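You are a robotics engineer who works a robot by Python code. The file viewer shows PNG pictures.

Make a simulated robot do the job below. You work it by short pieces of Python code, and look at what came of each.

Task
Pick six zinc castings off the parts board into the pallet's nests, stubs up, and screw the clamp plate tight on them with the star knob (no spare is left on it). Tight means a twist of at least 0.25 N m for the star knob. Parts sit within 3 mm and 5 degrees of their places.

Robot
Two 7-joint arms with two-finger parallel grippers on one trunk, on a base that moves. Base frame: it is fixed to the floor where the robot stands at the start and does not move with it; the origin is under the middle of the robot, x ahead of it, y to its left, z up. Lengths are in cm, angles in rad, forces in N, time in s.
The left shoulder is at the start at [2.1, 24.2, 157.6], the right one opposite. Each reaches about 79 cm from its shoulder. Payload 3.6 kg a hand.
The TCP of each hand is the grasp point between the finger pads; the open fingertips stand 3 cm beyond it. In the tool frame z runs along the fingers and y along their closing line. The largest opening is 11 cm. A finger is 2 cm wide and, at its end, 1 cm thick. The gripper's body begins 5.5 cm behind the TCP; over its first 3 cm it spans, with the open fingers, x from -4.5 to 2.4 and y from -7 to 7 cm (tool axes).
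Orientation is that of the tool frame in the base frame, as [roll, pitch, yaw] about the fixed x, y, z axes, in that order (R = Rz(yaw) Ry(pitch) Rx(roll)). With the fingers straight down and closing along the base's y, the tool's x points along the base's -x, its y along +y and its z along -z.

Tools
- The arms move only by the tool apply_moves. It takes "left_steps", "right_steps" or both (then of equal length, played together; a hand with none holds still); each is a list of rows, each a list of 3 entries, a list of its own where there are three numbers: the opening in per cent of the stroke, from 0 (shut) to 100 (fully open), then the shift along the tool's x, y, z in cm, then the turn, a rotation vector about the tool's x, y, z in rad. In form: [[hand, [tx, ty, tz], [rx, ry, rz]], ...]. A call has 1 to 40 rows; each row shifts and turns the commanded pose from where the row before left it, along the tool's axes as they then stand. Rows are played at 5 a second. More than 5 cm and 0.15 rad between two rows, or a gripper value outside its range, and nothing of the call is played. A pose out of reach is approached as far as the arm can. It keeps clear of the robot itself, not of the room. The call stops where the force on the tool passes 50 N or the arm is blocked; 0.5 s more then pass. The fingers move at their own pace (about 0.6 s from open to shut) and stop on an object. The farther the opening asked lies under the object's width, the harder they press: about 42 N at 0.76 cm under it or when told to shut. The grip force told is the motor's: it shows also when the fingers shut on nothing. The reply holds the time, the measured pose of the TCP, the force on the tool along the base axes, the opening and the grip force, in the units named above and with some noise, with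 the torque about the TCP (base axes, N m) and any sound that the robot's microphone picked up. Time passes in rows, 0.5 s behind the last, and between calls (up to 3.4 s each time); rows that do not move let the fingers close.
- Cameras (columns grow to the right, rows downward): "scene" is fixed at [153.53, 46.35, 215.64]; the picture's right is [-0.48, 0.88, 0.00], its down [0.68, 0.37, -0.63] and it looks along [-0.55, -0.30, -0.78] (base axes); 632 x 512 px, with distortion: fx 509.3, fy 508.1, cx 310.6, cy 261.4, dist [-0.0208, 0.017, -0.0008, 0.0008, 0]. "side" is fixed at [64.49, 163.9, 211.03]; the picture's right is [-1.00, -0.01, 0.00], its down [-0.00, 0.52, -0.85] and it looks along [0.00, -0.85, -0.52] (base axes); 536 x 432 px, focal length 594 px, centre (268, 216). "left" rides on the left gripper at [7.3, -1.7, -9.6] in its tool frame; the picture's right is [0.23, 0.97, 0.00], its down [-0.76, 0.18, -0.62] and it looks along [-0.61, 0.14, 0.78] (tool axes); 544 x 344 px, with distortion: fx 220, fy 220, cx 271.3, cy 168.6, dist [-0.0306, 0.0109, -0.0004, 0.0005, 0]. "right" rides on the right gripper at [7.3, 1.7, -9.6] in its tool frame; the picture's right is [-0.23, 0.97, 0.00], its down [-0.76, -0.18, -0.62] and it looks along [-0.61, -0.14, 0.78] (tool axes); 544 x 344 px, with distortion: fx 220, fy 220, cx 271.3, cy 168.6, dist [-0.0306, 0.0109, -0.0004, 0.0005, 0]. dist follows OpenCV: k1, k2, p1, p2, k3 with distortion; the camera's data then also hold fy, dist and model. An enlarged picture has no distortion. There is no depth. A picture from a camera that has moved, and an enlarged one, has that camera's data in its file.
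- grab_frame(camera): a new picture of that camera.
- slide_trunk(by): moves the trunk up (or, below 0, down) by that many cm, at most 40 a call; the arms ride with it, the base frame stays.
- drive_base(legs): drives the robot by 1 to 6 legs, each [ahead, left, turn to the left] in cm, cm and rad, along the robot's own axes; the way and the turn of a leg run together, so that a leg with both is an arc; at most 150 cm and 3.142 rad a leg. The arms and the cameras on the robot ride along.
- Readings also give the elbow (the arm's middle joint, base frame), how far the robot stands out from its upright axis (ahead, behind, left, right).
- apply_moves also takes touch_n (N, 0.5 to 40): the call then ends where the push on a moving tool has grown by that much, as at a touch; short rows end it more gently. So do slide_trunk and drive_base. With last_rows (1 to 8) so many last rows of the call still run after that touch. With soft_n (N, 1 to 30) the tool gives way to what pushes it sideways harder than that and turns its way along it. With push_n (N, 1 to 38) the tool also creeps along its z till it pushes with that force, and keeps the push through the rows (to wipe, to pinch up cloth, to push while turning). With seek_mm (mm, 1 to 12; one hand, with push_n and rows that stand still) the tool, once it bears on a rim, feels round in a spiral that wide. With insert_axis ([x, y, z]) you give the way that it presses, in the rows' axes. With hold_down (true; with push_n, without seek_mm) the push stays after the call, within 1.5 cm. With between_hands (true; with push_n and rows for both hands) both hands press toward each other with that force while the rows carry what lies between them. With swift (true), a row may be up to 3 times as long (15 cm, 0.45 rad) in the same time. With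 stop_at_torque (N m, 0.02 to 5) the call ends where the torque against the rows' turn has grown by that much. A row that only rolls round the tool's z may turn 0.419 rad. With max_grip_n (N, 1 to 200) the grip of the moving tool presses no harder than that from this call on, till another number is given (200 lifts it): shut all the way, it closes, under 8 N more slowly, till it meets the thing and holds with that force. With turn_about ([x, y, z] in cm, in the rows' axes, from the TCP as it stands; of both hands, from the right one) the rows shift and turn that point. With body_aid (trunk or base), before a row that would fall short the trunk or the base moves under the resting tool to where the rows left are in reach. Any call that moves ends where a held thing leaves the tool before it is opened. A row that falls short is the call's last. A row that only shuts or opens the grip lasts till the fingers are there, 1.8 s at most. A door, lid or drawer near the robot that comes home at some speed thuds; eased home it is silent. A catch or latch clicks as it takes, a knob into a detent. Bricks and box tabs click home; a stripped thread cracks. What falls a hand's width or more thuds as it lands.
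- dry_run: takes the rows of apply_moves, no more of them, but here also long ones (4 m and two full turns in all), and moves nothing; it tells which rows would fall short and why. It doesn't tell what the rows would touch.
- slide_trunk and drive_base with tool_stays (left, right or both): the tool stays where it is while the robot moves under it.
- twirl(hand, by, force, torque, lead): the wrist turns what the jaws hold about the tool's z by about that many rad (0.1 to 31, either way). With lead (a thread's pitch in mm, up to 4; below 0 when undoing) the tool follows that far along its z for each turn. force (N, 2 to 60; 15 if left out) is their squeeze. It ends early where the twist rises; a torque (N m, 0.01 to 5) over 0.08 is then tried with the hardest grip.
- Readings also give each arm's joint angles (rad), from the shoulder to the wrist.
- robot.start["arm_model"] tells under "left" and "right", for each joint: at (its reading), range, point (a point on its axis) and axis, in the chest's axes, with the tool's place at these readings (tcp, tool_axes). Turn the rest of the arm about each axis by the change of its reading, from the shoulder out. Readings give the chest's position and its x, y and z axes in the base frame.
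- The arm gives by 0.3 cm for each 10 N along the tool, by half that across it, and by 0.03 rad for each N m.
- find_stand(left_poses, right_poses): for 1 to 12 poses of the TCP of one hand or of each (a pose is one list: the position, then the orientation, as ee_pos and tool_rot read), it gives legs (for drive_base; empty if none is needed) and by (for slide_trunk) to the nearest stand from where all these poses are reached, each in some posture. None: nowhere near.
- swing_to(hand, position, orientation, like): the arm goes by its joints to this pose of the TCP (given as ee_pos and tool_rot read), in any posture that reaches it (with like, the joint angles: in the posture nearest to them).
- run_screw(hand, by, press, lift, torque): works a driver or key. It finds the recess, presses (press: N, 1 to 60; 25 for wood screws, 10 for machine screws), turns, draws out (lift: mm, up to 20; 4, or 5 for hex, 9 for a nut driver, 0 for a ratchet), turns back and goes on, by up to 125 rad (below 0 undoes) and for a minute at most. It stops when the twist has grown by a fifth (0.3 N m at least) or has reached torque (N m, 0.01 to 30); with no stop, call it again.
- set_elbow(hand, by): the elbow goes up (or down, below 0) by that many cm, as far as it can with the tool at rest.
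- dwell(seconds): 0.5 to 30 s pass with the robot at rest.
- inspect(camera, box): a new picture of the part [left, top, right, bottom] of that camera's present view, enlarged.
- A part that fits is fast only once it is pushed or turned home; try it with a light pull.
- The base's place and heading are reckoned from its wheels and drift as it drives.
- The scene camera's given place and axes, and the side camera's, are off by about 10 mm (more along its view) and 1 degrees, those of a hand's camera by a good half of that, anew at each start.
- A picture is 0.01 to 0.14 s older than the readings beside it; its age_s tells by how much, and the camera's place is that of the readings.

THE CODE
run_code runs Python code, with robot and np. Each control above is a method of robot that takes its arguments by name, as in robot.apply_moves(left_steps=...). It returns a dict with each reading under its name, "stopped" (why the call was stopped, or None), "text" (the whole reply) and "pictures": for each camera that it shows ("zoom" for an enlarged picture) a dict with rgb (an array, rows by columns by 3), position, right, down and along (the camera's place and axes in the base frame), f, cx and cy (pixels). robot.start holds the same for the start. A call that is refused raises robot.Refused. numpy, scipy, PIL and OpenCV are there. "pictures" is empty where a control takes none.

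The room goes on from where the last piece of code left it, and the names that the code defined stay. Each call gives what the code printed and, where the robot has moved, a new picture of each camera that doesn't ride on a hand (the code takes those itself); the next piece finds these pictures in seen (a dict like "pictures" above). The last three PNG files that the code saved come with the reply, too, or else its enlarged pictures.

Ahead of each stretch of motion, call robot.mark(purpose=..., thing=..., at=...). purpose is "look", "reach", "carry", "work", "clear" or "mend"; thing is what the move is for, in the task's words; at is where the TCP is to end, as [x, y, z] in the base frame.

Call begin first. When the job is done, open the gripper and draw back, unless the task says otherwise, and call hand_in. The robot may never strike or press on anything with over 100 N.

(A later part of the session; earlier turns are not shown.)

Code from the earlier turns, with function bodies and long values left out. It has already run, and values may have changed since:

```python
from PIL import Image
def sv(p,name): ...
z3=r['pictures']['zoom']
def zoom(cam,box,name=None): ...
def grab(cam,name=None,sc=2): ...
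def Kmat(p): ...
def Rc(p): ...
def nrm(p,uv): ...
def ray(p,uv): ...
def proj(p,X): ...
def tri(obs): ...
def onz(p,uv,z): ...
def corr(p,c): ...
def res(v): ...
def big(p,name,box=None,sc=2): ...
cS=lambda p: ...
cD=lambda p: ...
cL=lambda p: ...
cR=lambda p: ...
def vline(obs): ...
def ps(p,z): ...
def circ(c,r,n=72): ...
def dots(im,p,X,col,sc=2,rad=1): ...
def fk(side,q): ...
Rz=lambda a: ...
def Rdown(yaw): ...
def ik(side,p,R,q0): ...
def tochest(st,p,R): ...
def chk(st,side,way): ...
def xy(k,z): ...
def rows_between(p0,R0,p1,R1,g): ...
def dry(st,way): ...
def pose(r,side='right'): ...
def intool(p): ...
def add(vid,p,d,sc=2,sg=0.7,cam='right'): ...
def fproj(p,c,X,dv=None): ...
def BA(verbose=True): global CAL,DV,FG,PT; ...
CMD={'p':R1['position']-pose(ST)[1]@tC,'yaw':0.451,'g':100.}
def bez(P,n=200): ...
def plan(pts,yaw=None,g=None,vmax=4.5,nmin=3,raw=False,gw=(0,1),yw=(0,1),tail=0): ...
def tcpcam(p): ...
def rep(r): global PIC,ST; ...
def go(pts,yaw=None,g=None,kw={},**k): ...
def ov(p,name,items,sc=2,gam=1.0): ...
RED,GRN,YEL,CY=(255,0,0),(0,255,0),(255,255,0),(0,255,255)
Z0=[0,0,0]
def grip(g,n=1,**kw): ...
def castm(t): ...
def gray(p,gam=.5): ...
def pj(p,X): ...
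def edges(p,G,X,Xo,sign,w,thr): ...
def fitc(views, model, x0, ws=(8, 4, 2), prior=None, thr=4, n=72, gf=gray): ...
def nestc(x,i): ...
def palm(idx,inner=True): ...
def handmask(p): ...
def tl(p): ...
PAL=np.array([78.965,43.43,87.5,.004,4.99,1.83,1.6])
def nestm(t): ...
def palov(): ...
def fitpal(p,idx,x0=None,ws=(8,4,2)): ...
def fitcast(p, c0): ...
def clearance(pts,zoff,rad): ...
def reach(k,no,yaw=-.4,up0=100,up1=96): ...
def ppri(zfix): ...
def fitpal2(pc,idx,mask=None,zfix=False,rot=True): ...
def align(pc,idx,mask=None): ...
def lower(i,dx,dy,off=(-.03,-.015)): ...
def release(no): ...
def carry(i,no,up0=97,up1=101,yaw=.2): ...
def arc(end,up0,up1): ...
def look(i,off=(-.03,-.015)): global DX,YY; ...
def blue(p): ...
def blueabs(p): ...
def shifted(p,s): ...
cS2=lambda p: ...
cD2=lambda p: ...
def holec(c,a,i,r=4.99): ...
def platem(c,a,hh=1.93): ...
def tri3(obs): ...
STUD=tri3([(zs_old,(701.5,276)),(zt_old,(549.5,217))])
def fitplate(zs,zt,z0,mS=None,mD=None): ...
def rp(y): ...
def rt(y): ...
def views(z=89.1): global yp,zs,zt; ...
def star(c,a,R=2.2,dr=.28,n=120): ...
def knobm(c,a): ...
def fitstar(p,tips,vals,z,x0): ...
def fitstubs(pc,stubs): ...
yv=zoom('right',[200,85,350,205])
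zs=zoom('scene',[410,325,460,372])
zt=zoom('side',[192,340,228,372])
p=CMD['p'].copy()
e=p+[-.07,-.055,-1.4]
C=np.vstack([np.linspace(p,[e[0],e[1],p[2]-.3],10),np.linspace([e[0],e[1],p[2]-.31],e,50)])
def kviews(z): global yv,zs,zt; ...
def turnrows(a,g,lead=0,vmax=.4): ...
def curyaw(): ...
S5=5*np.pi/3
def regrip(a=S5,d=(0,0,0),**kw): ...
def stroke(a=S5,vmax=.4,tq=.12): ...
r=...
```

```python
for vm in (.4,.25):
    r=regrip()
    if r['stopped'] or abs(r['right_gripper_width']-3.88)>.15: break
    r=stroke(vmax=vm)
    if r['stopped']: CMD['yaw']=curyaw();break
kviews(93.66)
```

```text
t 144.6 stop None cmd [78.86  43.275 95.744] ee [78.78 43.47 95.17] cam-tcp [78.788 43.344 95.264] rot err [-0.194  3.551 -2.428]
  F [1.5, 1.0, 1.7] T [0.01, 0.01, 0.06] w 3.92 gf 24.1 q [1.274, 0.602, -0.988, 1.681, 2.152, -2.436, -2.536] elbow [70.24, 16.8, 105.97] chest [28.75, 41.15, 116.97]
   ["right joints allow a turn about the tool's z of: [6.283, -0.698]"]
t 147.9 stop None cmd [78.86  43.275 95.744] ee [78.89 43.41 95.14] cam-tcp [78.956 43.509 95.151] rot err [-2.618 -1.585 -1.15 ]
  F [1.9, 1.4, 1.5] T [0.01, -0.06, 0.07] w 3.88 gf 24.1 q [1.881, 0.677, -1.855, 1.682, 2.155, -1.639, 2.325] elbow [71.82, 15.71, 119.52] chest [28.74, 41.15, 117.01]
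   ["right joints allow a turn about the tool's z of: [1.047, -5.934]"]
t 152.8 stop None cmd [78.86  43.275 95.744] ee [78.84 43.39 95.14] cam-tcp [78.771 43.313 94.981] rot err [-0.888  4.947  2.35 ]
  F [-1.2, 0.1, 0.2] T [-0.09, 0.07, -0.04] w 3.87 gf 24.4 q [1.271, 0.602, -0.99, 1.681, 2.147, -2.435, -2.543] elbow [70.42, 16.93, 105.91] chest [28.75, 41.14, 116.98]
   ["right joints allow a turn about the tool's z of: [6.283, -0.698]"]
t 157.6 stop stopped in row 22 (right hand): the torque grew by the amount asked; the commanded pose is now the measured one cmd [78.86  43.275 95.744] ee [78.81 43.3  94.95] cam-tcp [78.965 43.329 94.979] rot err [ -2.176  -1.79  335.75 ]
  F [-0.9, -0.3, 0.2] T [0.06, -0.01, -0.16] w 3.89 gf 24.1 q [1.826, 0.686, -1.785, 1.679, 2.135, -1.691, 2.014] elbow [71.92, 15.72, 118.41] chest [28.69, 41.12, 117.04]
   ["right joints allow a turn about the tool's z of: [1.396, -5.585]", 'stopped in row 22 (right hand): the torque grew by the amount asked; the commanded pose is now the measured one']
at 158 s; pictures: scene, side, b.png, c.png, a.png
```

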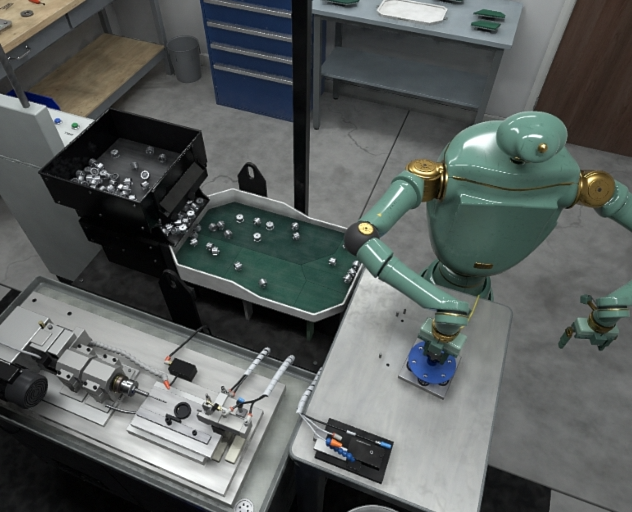

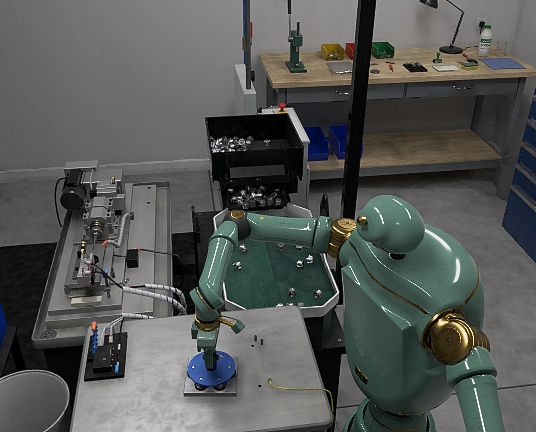

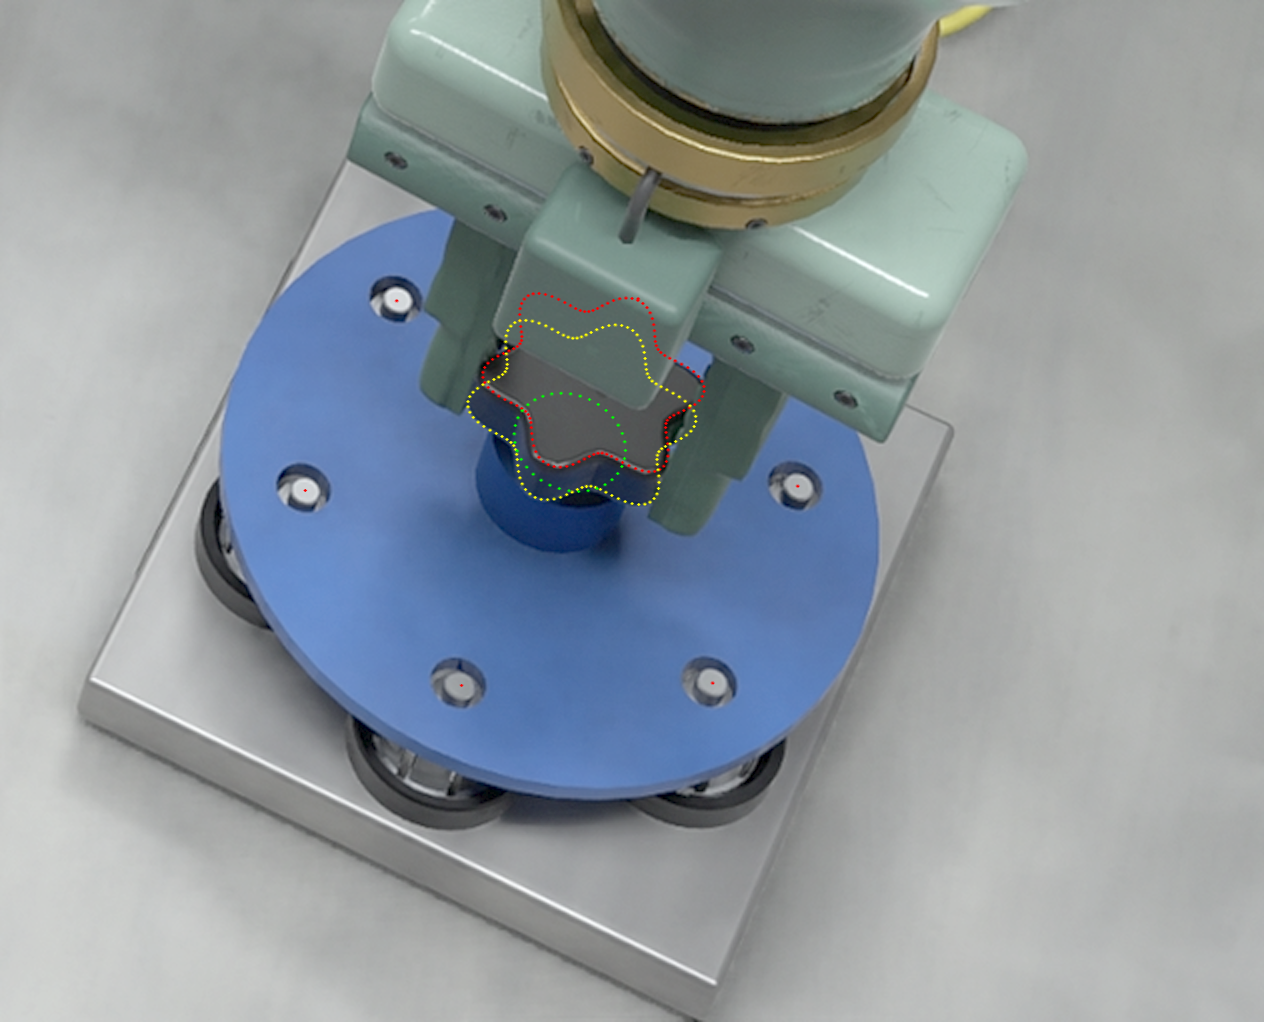

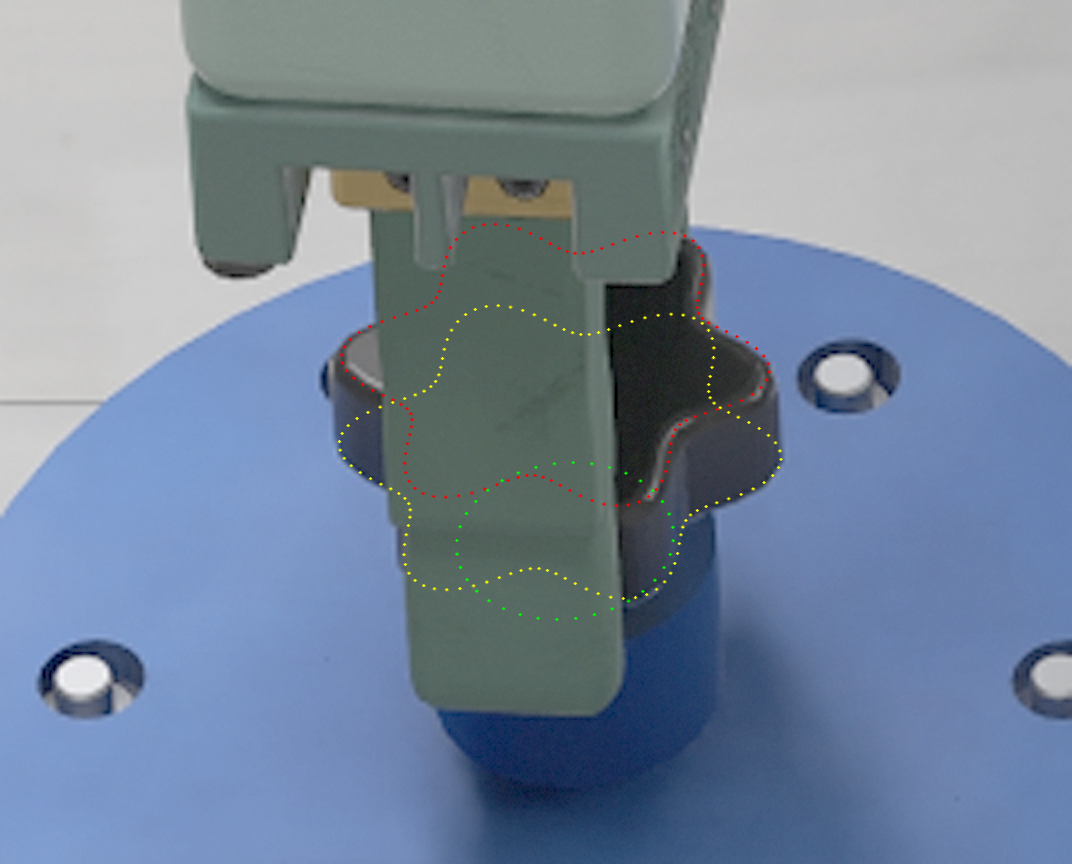

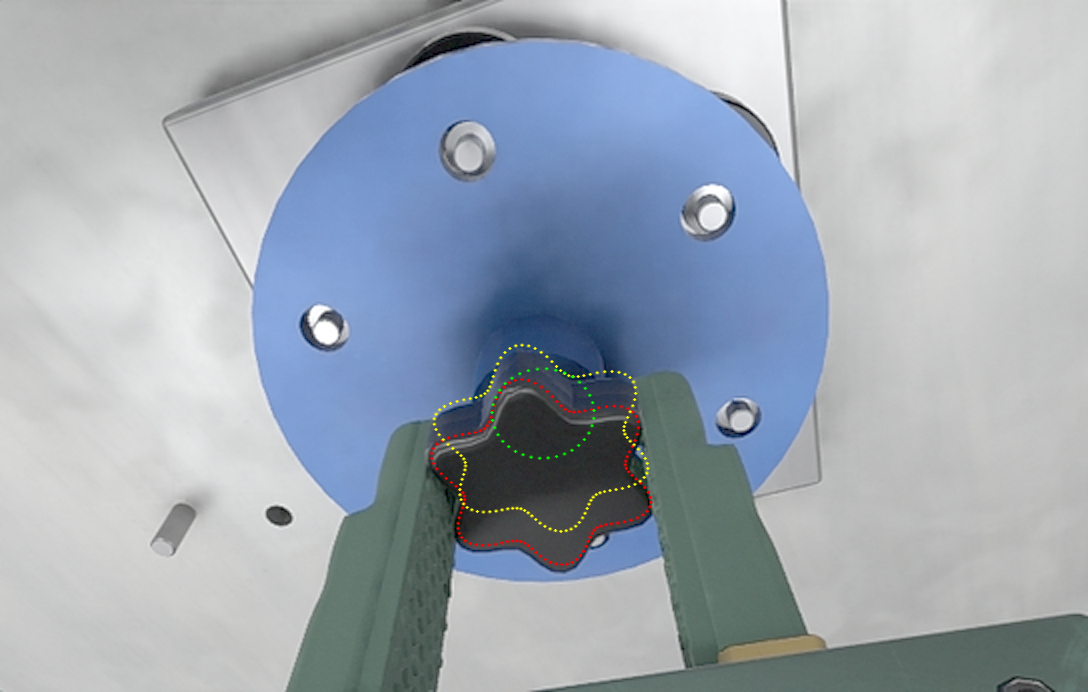

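```python
def snug(a,n,tq):
    r=robot.apply_moves(right_steps=[[0,Z0,[0,0,a/n]]]*n,stop_at_torque=tq,max_grip_n=40);CMD['yaw']-=a;rep(r)
    if r['stopped']: CMD['yaw']=curyaw()
    return r
r=snug(.24,5,.75)
kviews(93.66)
```

```text
t 158.9 stop None cmd [78.86  43.275 95.744] ee [78.81 43.29 94.95] cam-tcp [78.941 43.42  94.916] rot err [-3.139 -3.788 14.255]
  F [-2.2, -1.4, -0.6] T [-0.03, 0.01, 0.16] w 3.89 gf 41.1 q [1.854, 0.681, -1.822, 1.679, 2.143, -1.663, 2.225] elbow [71.78, 16.03, 119.04] chest [28.72, 41.12, 117.03]
   ["right joints allow a turn about the tool's z of: [1.047, -5.76]"]
at 159 s; pictures: scene, side, b.png, c.png, a.png
```

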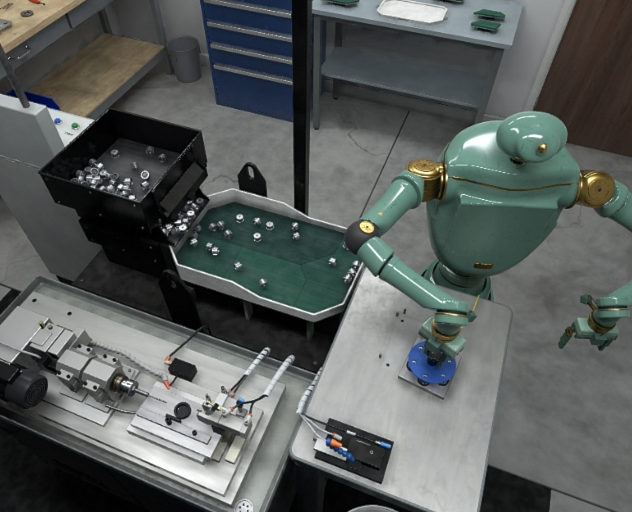

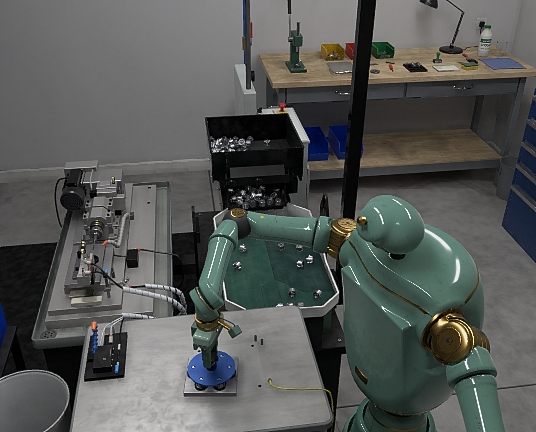

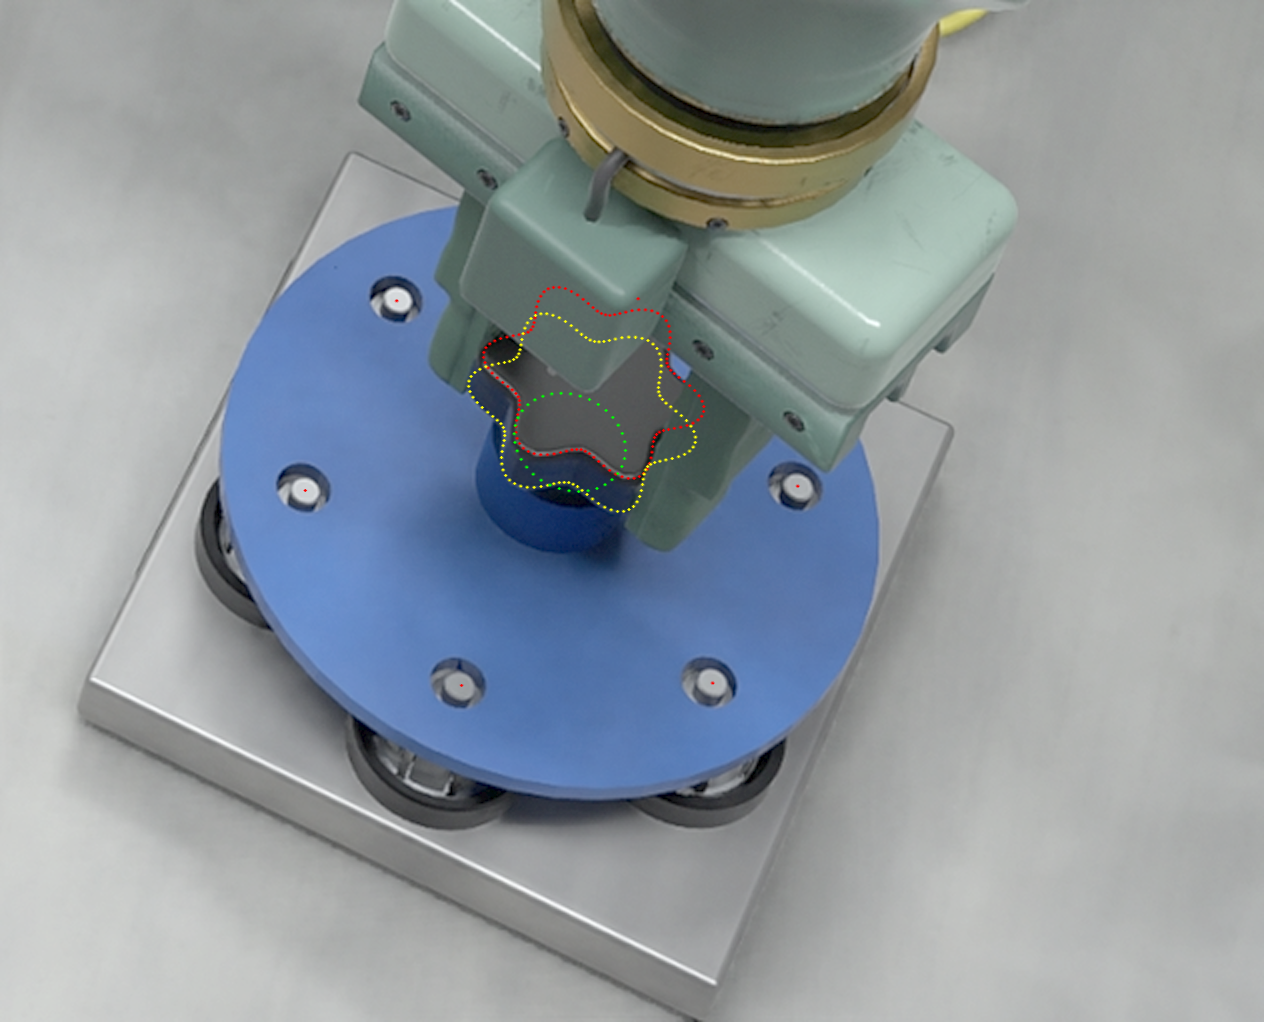

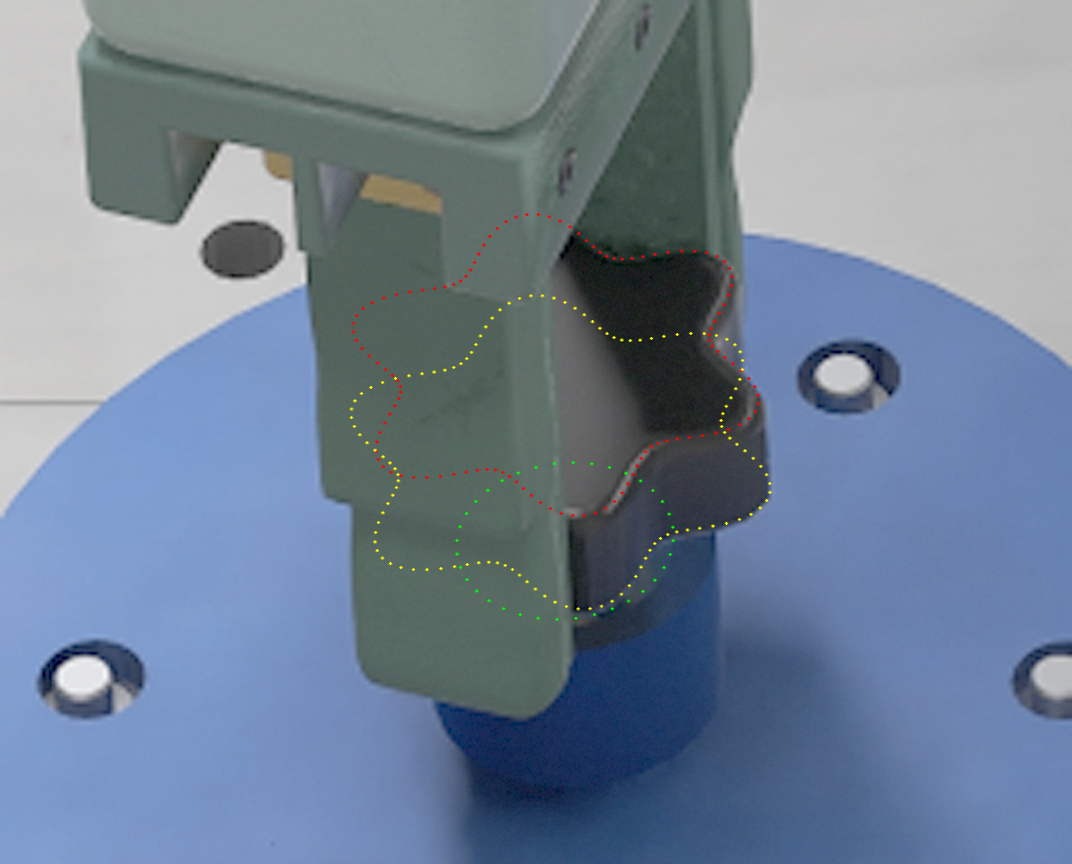

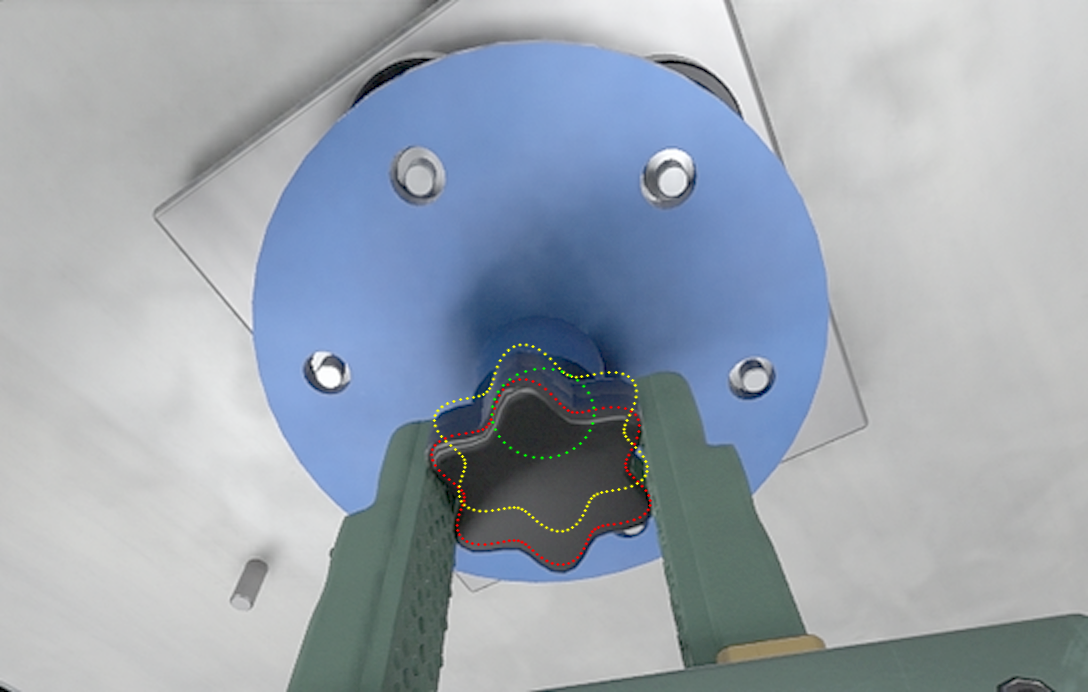

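```python
r=snug(.5,7,.45)
kviews(93.65)
```

```text
t 160.7 stop None cmd [78.86  43.275 95.744] ee [78.79 43.26 94.94] cam-tcp [78.879 43.364 94.965] rot err [-2.934 -1.526 17.735]
  F [-1.1, -1.2, 0.5] T [0.03, 0.05, 0.55] w 3.89 gf 41.1 q [1.913, 0.668, -1.906, 1.681, 2.161, -1.597, 2.688] elbow [71.79, 16.26, 120.08] chest [28.74, 41.14, 117.04]
   ["right joints allow a turn about the tool's z of: [0.698, -6.283]"]
at 161 s; pictures: scene, side, b.png, c.png, a.png
```

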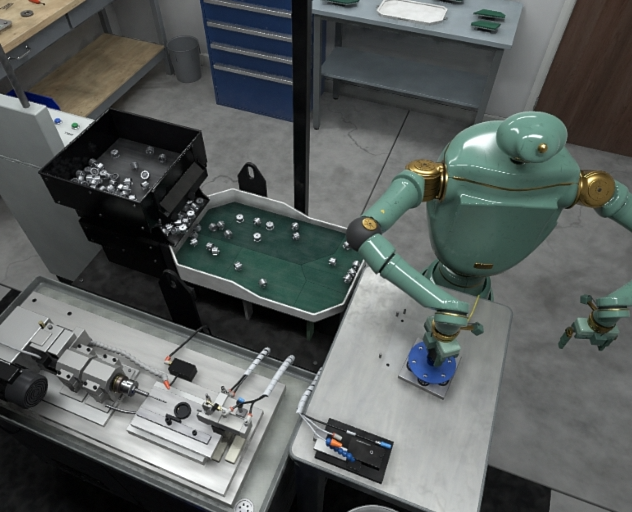

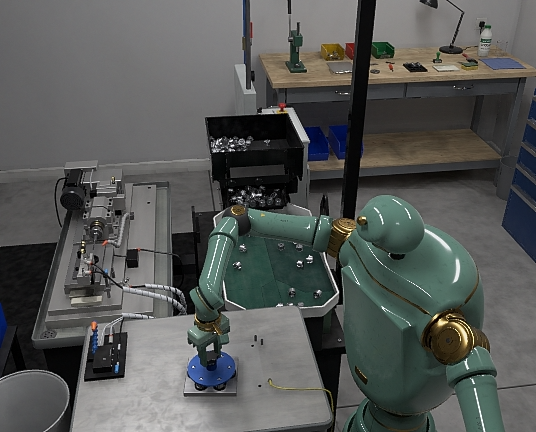

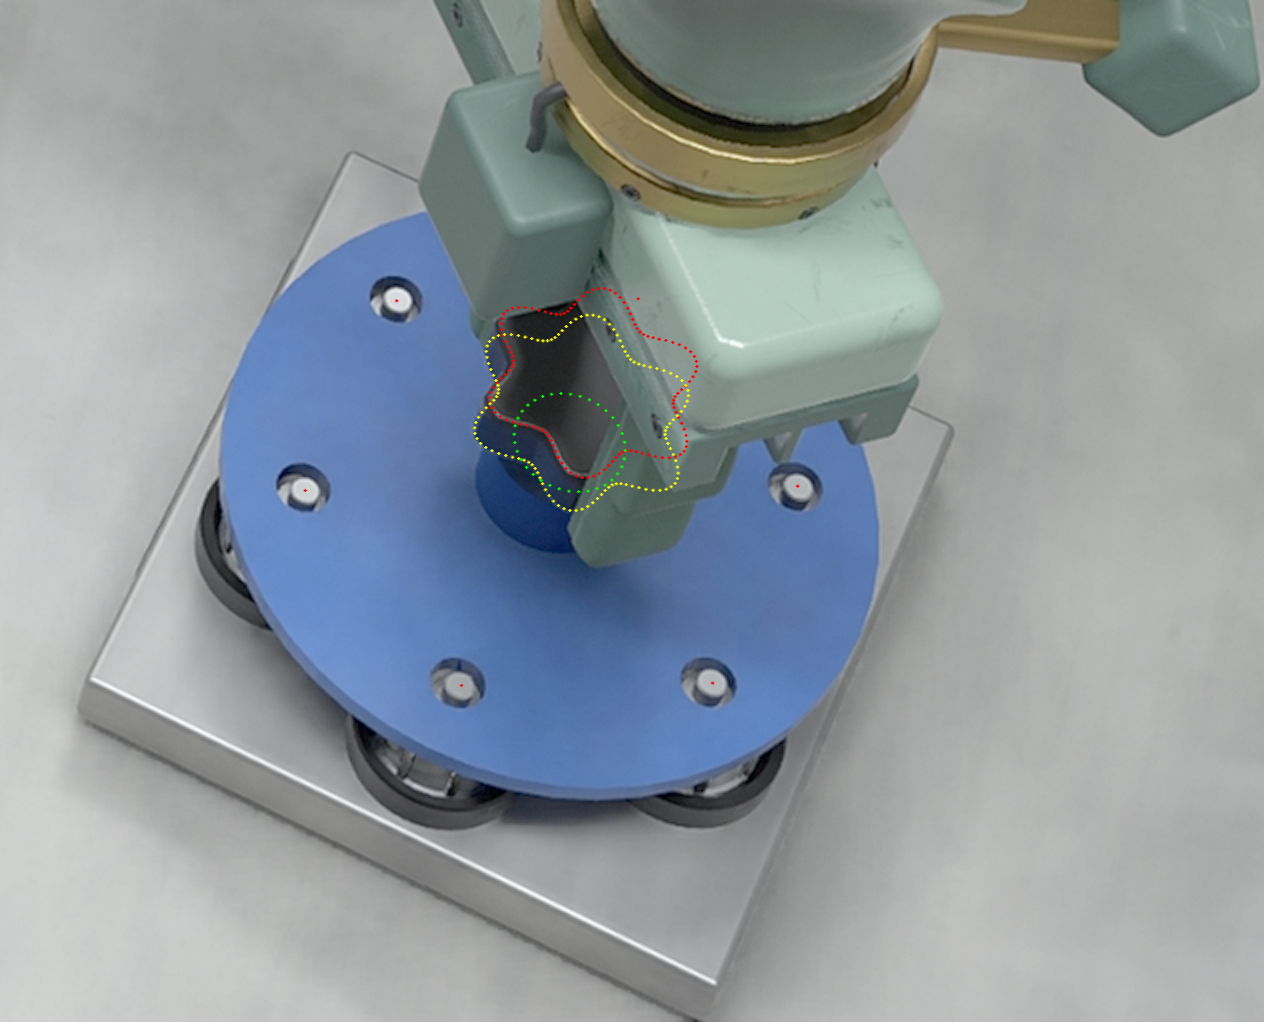

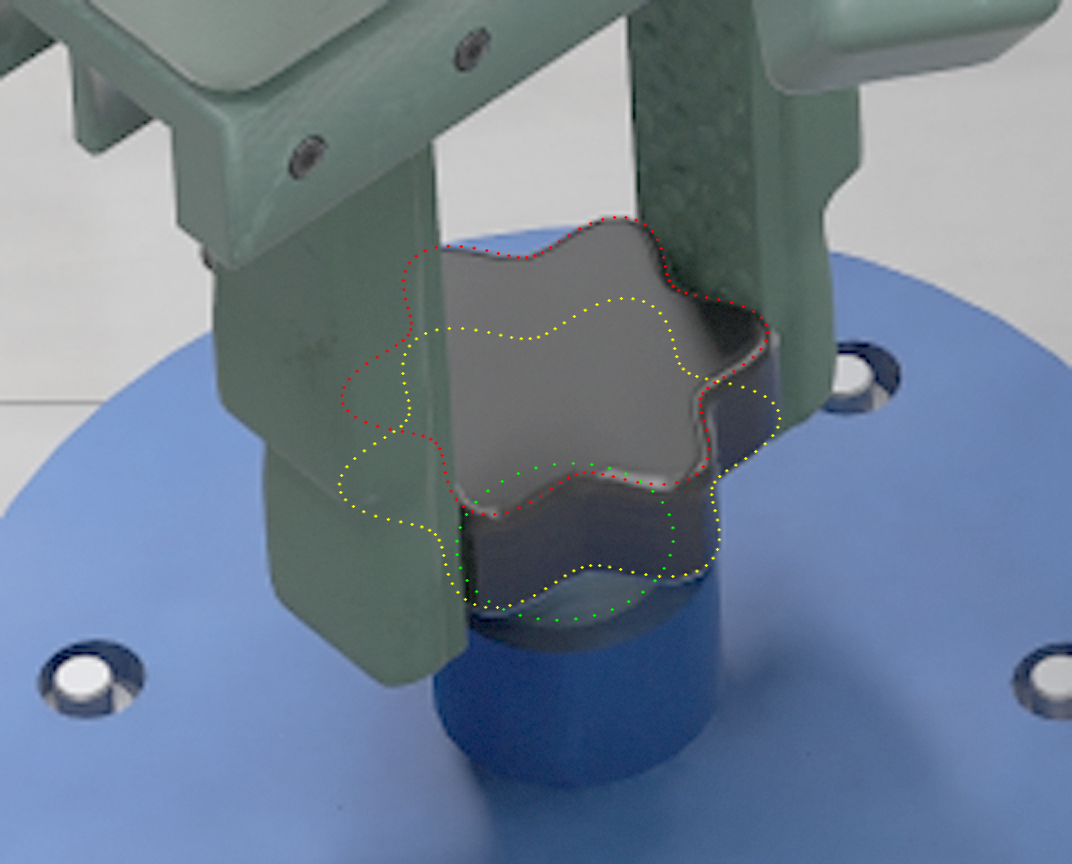

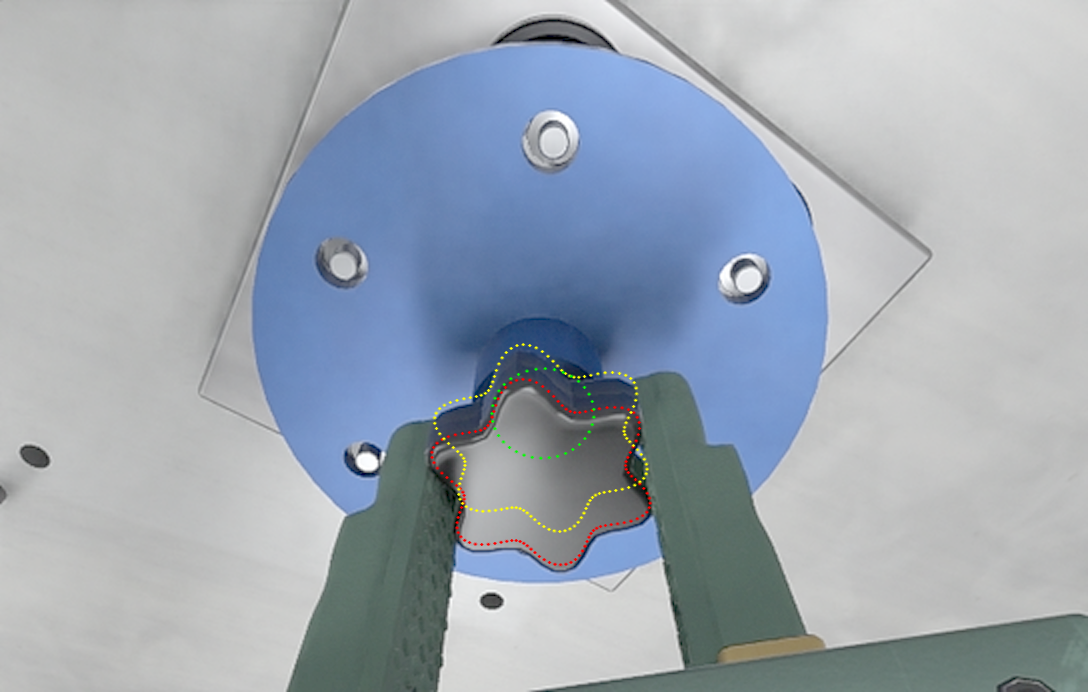

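```python
CMD['p']=np.array([78.82,43.3,94.95]);a=CMD['p'];e=[74,28,107]
robot.mark(purpose='clear',thing='star knob',at=e)
rows,new=plan([[a[0],a[1],102],[a[0],a[1],106],e],yaw=-.2,g=65,vmax=3.5,yw=(.2,1))
for x in rows: x[0]=65.
rows=[[65,Z0,Z0]]+rows
d=robot.dry_run(right_steps=rows);print(d['text'])
assert 'every row' in d['text']
r=robot.apply_moves(right_steps=rows);CMD.update(new);rep(r)
zt=zoom('side',[175,338,245,400]);ov(cD2(zt),'a.png',knobm([STUD[0],STUD[1],93.65],-.79)[:1],gam=.7)
zs=zoom('scene',[398,326,478,400]);ov(cS2(zs),'b.png',[(np.array([nestc(PAL,i)+[0,0,1.8] for i in range(6)]),RED)],gam=.7)
zf_=zoom('scene',[170,180,380,330]);Image.fromarray(np.hstack([z3['rgb'],zf_['rgb']])).save('c.png')
```

```text
every row is in reach
t 163.8 stop None cmd [ 74.  28. 107.] ee [ 74.03  28.13 106.87] cam-tcp [ 74.006  28.    106.866] rot err [ 5.12  -7.638  6.211]
  F [1.0, 0.1, 0.9] T [-0.01, -0.01, -0.03] w 7.18 gf 0.0 q [2.22, 1.192, -1.819, 2.1, 2.499, -2.032, 2.22] elbow [64.75, 0.68, 122.64] chest [28.72, 41.13, 117.04]
   ["right joints allow a turn about the tool's z of: [0.873, -5.76]"]
at 164 s; pictures: scene, side, a.png, b.png, c.png
```

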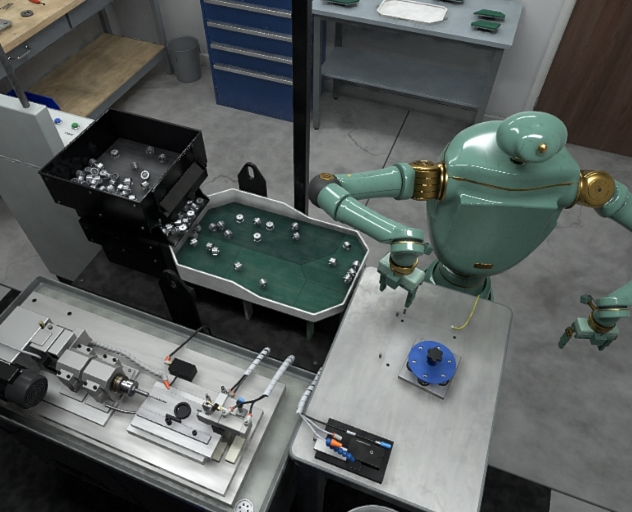

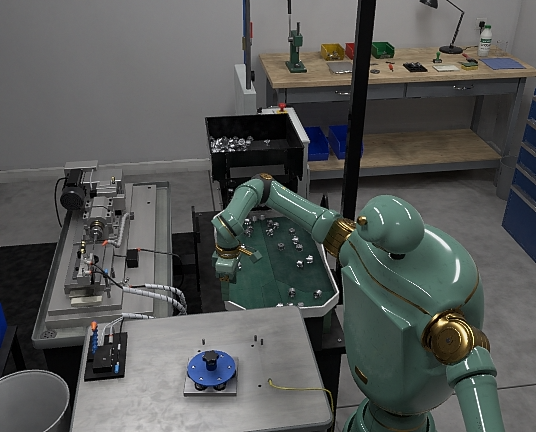

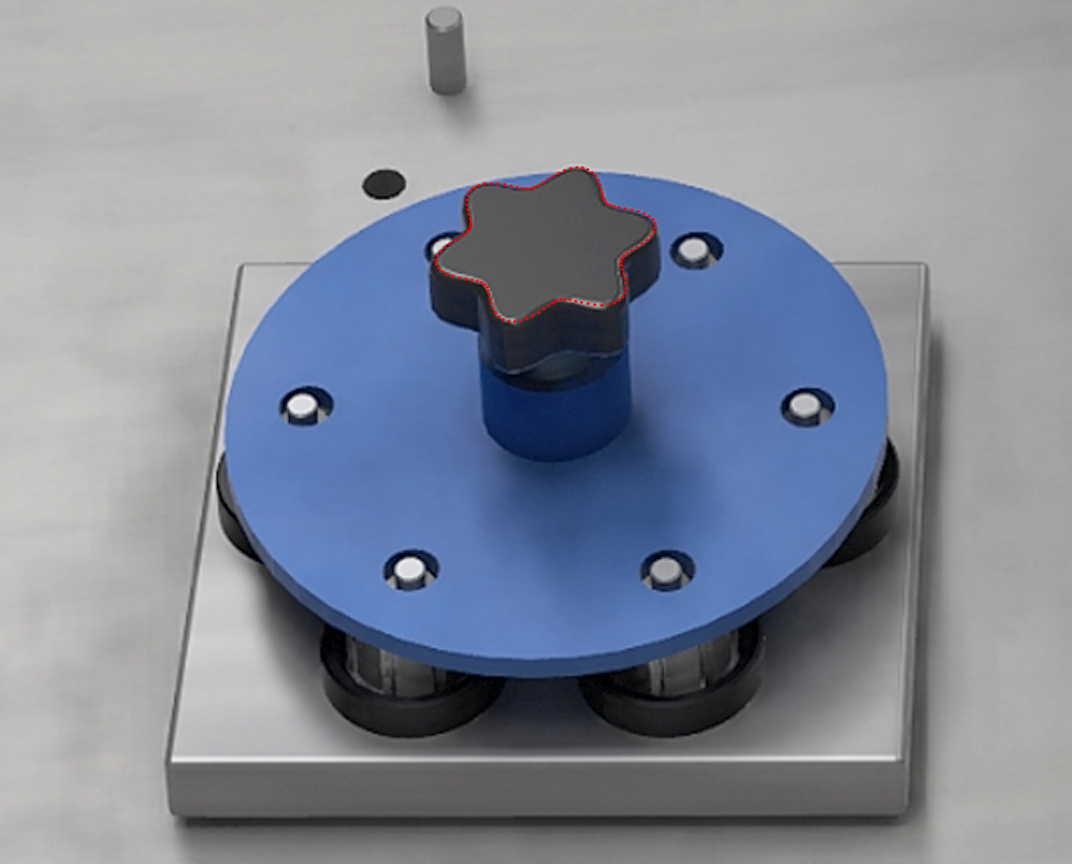

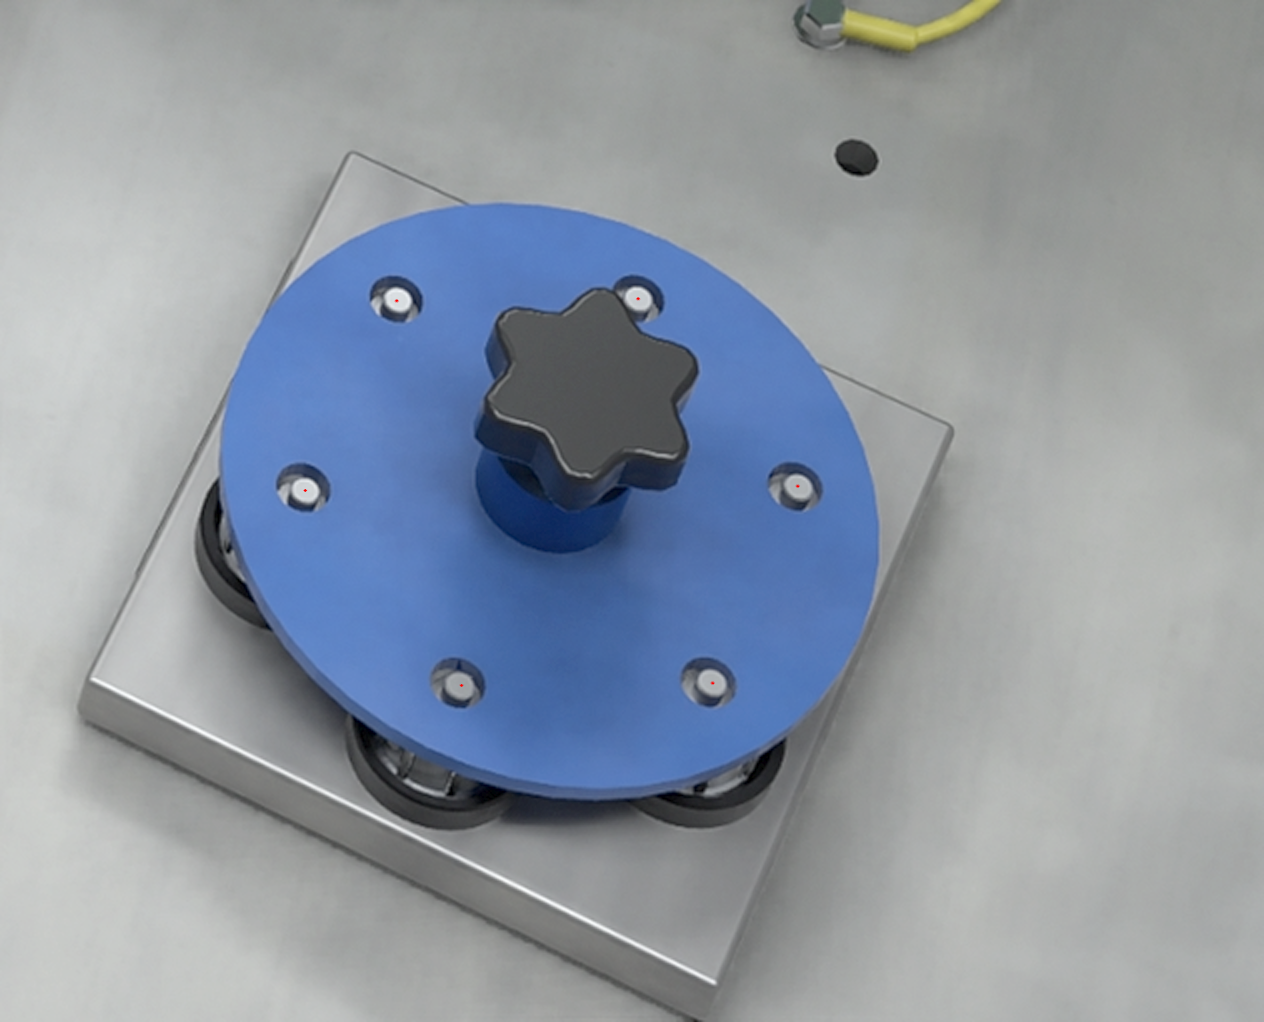

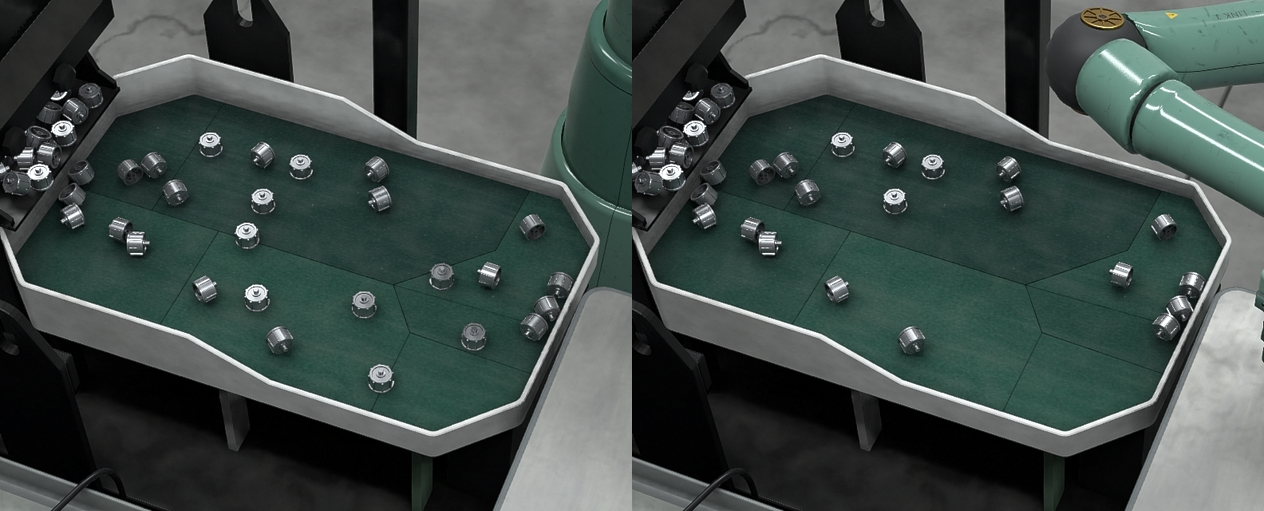

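Request:
hand_in()

```text
Handed in.
```

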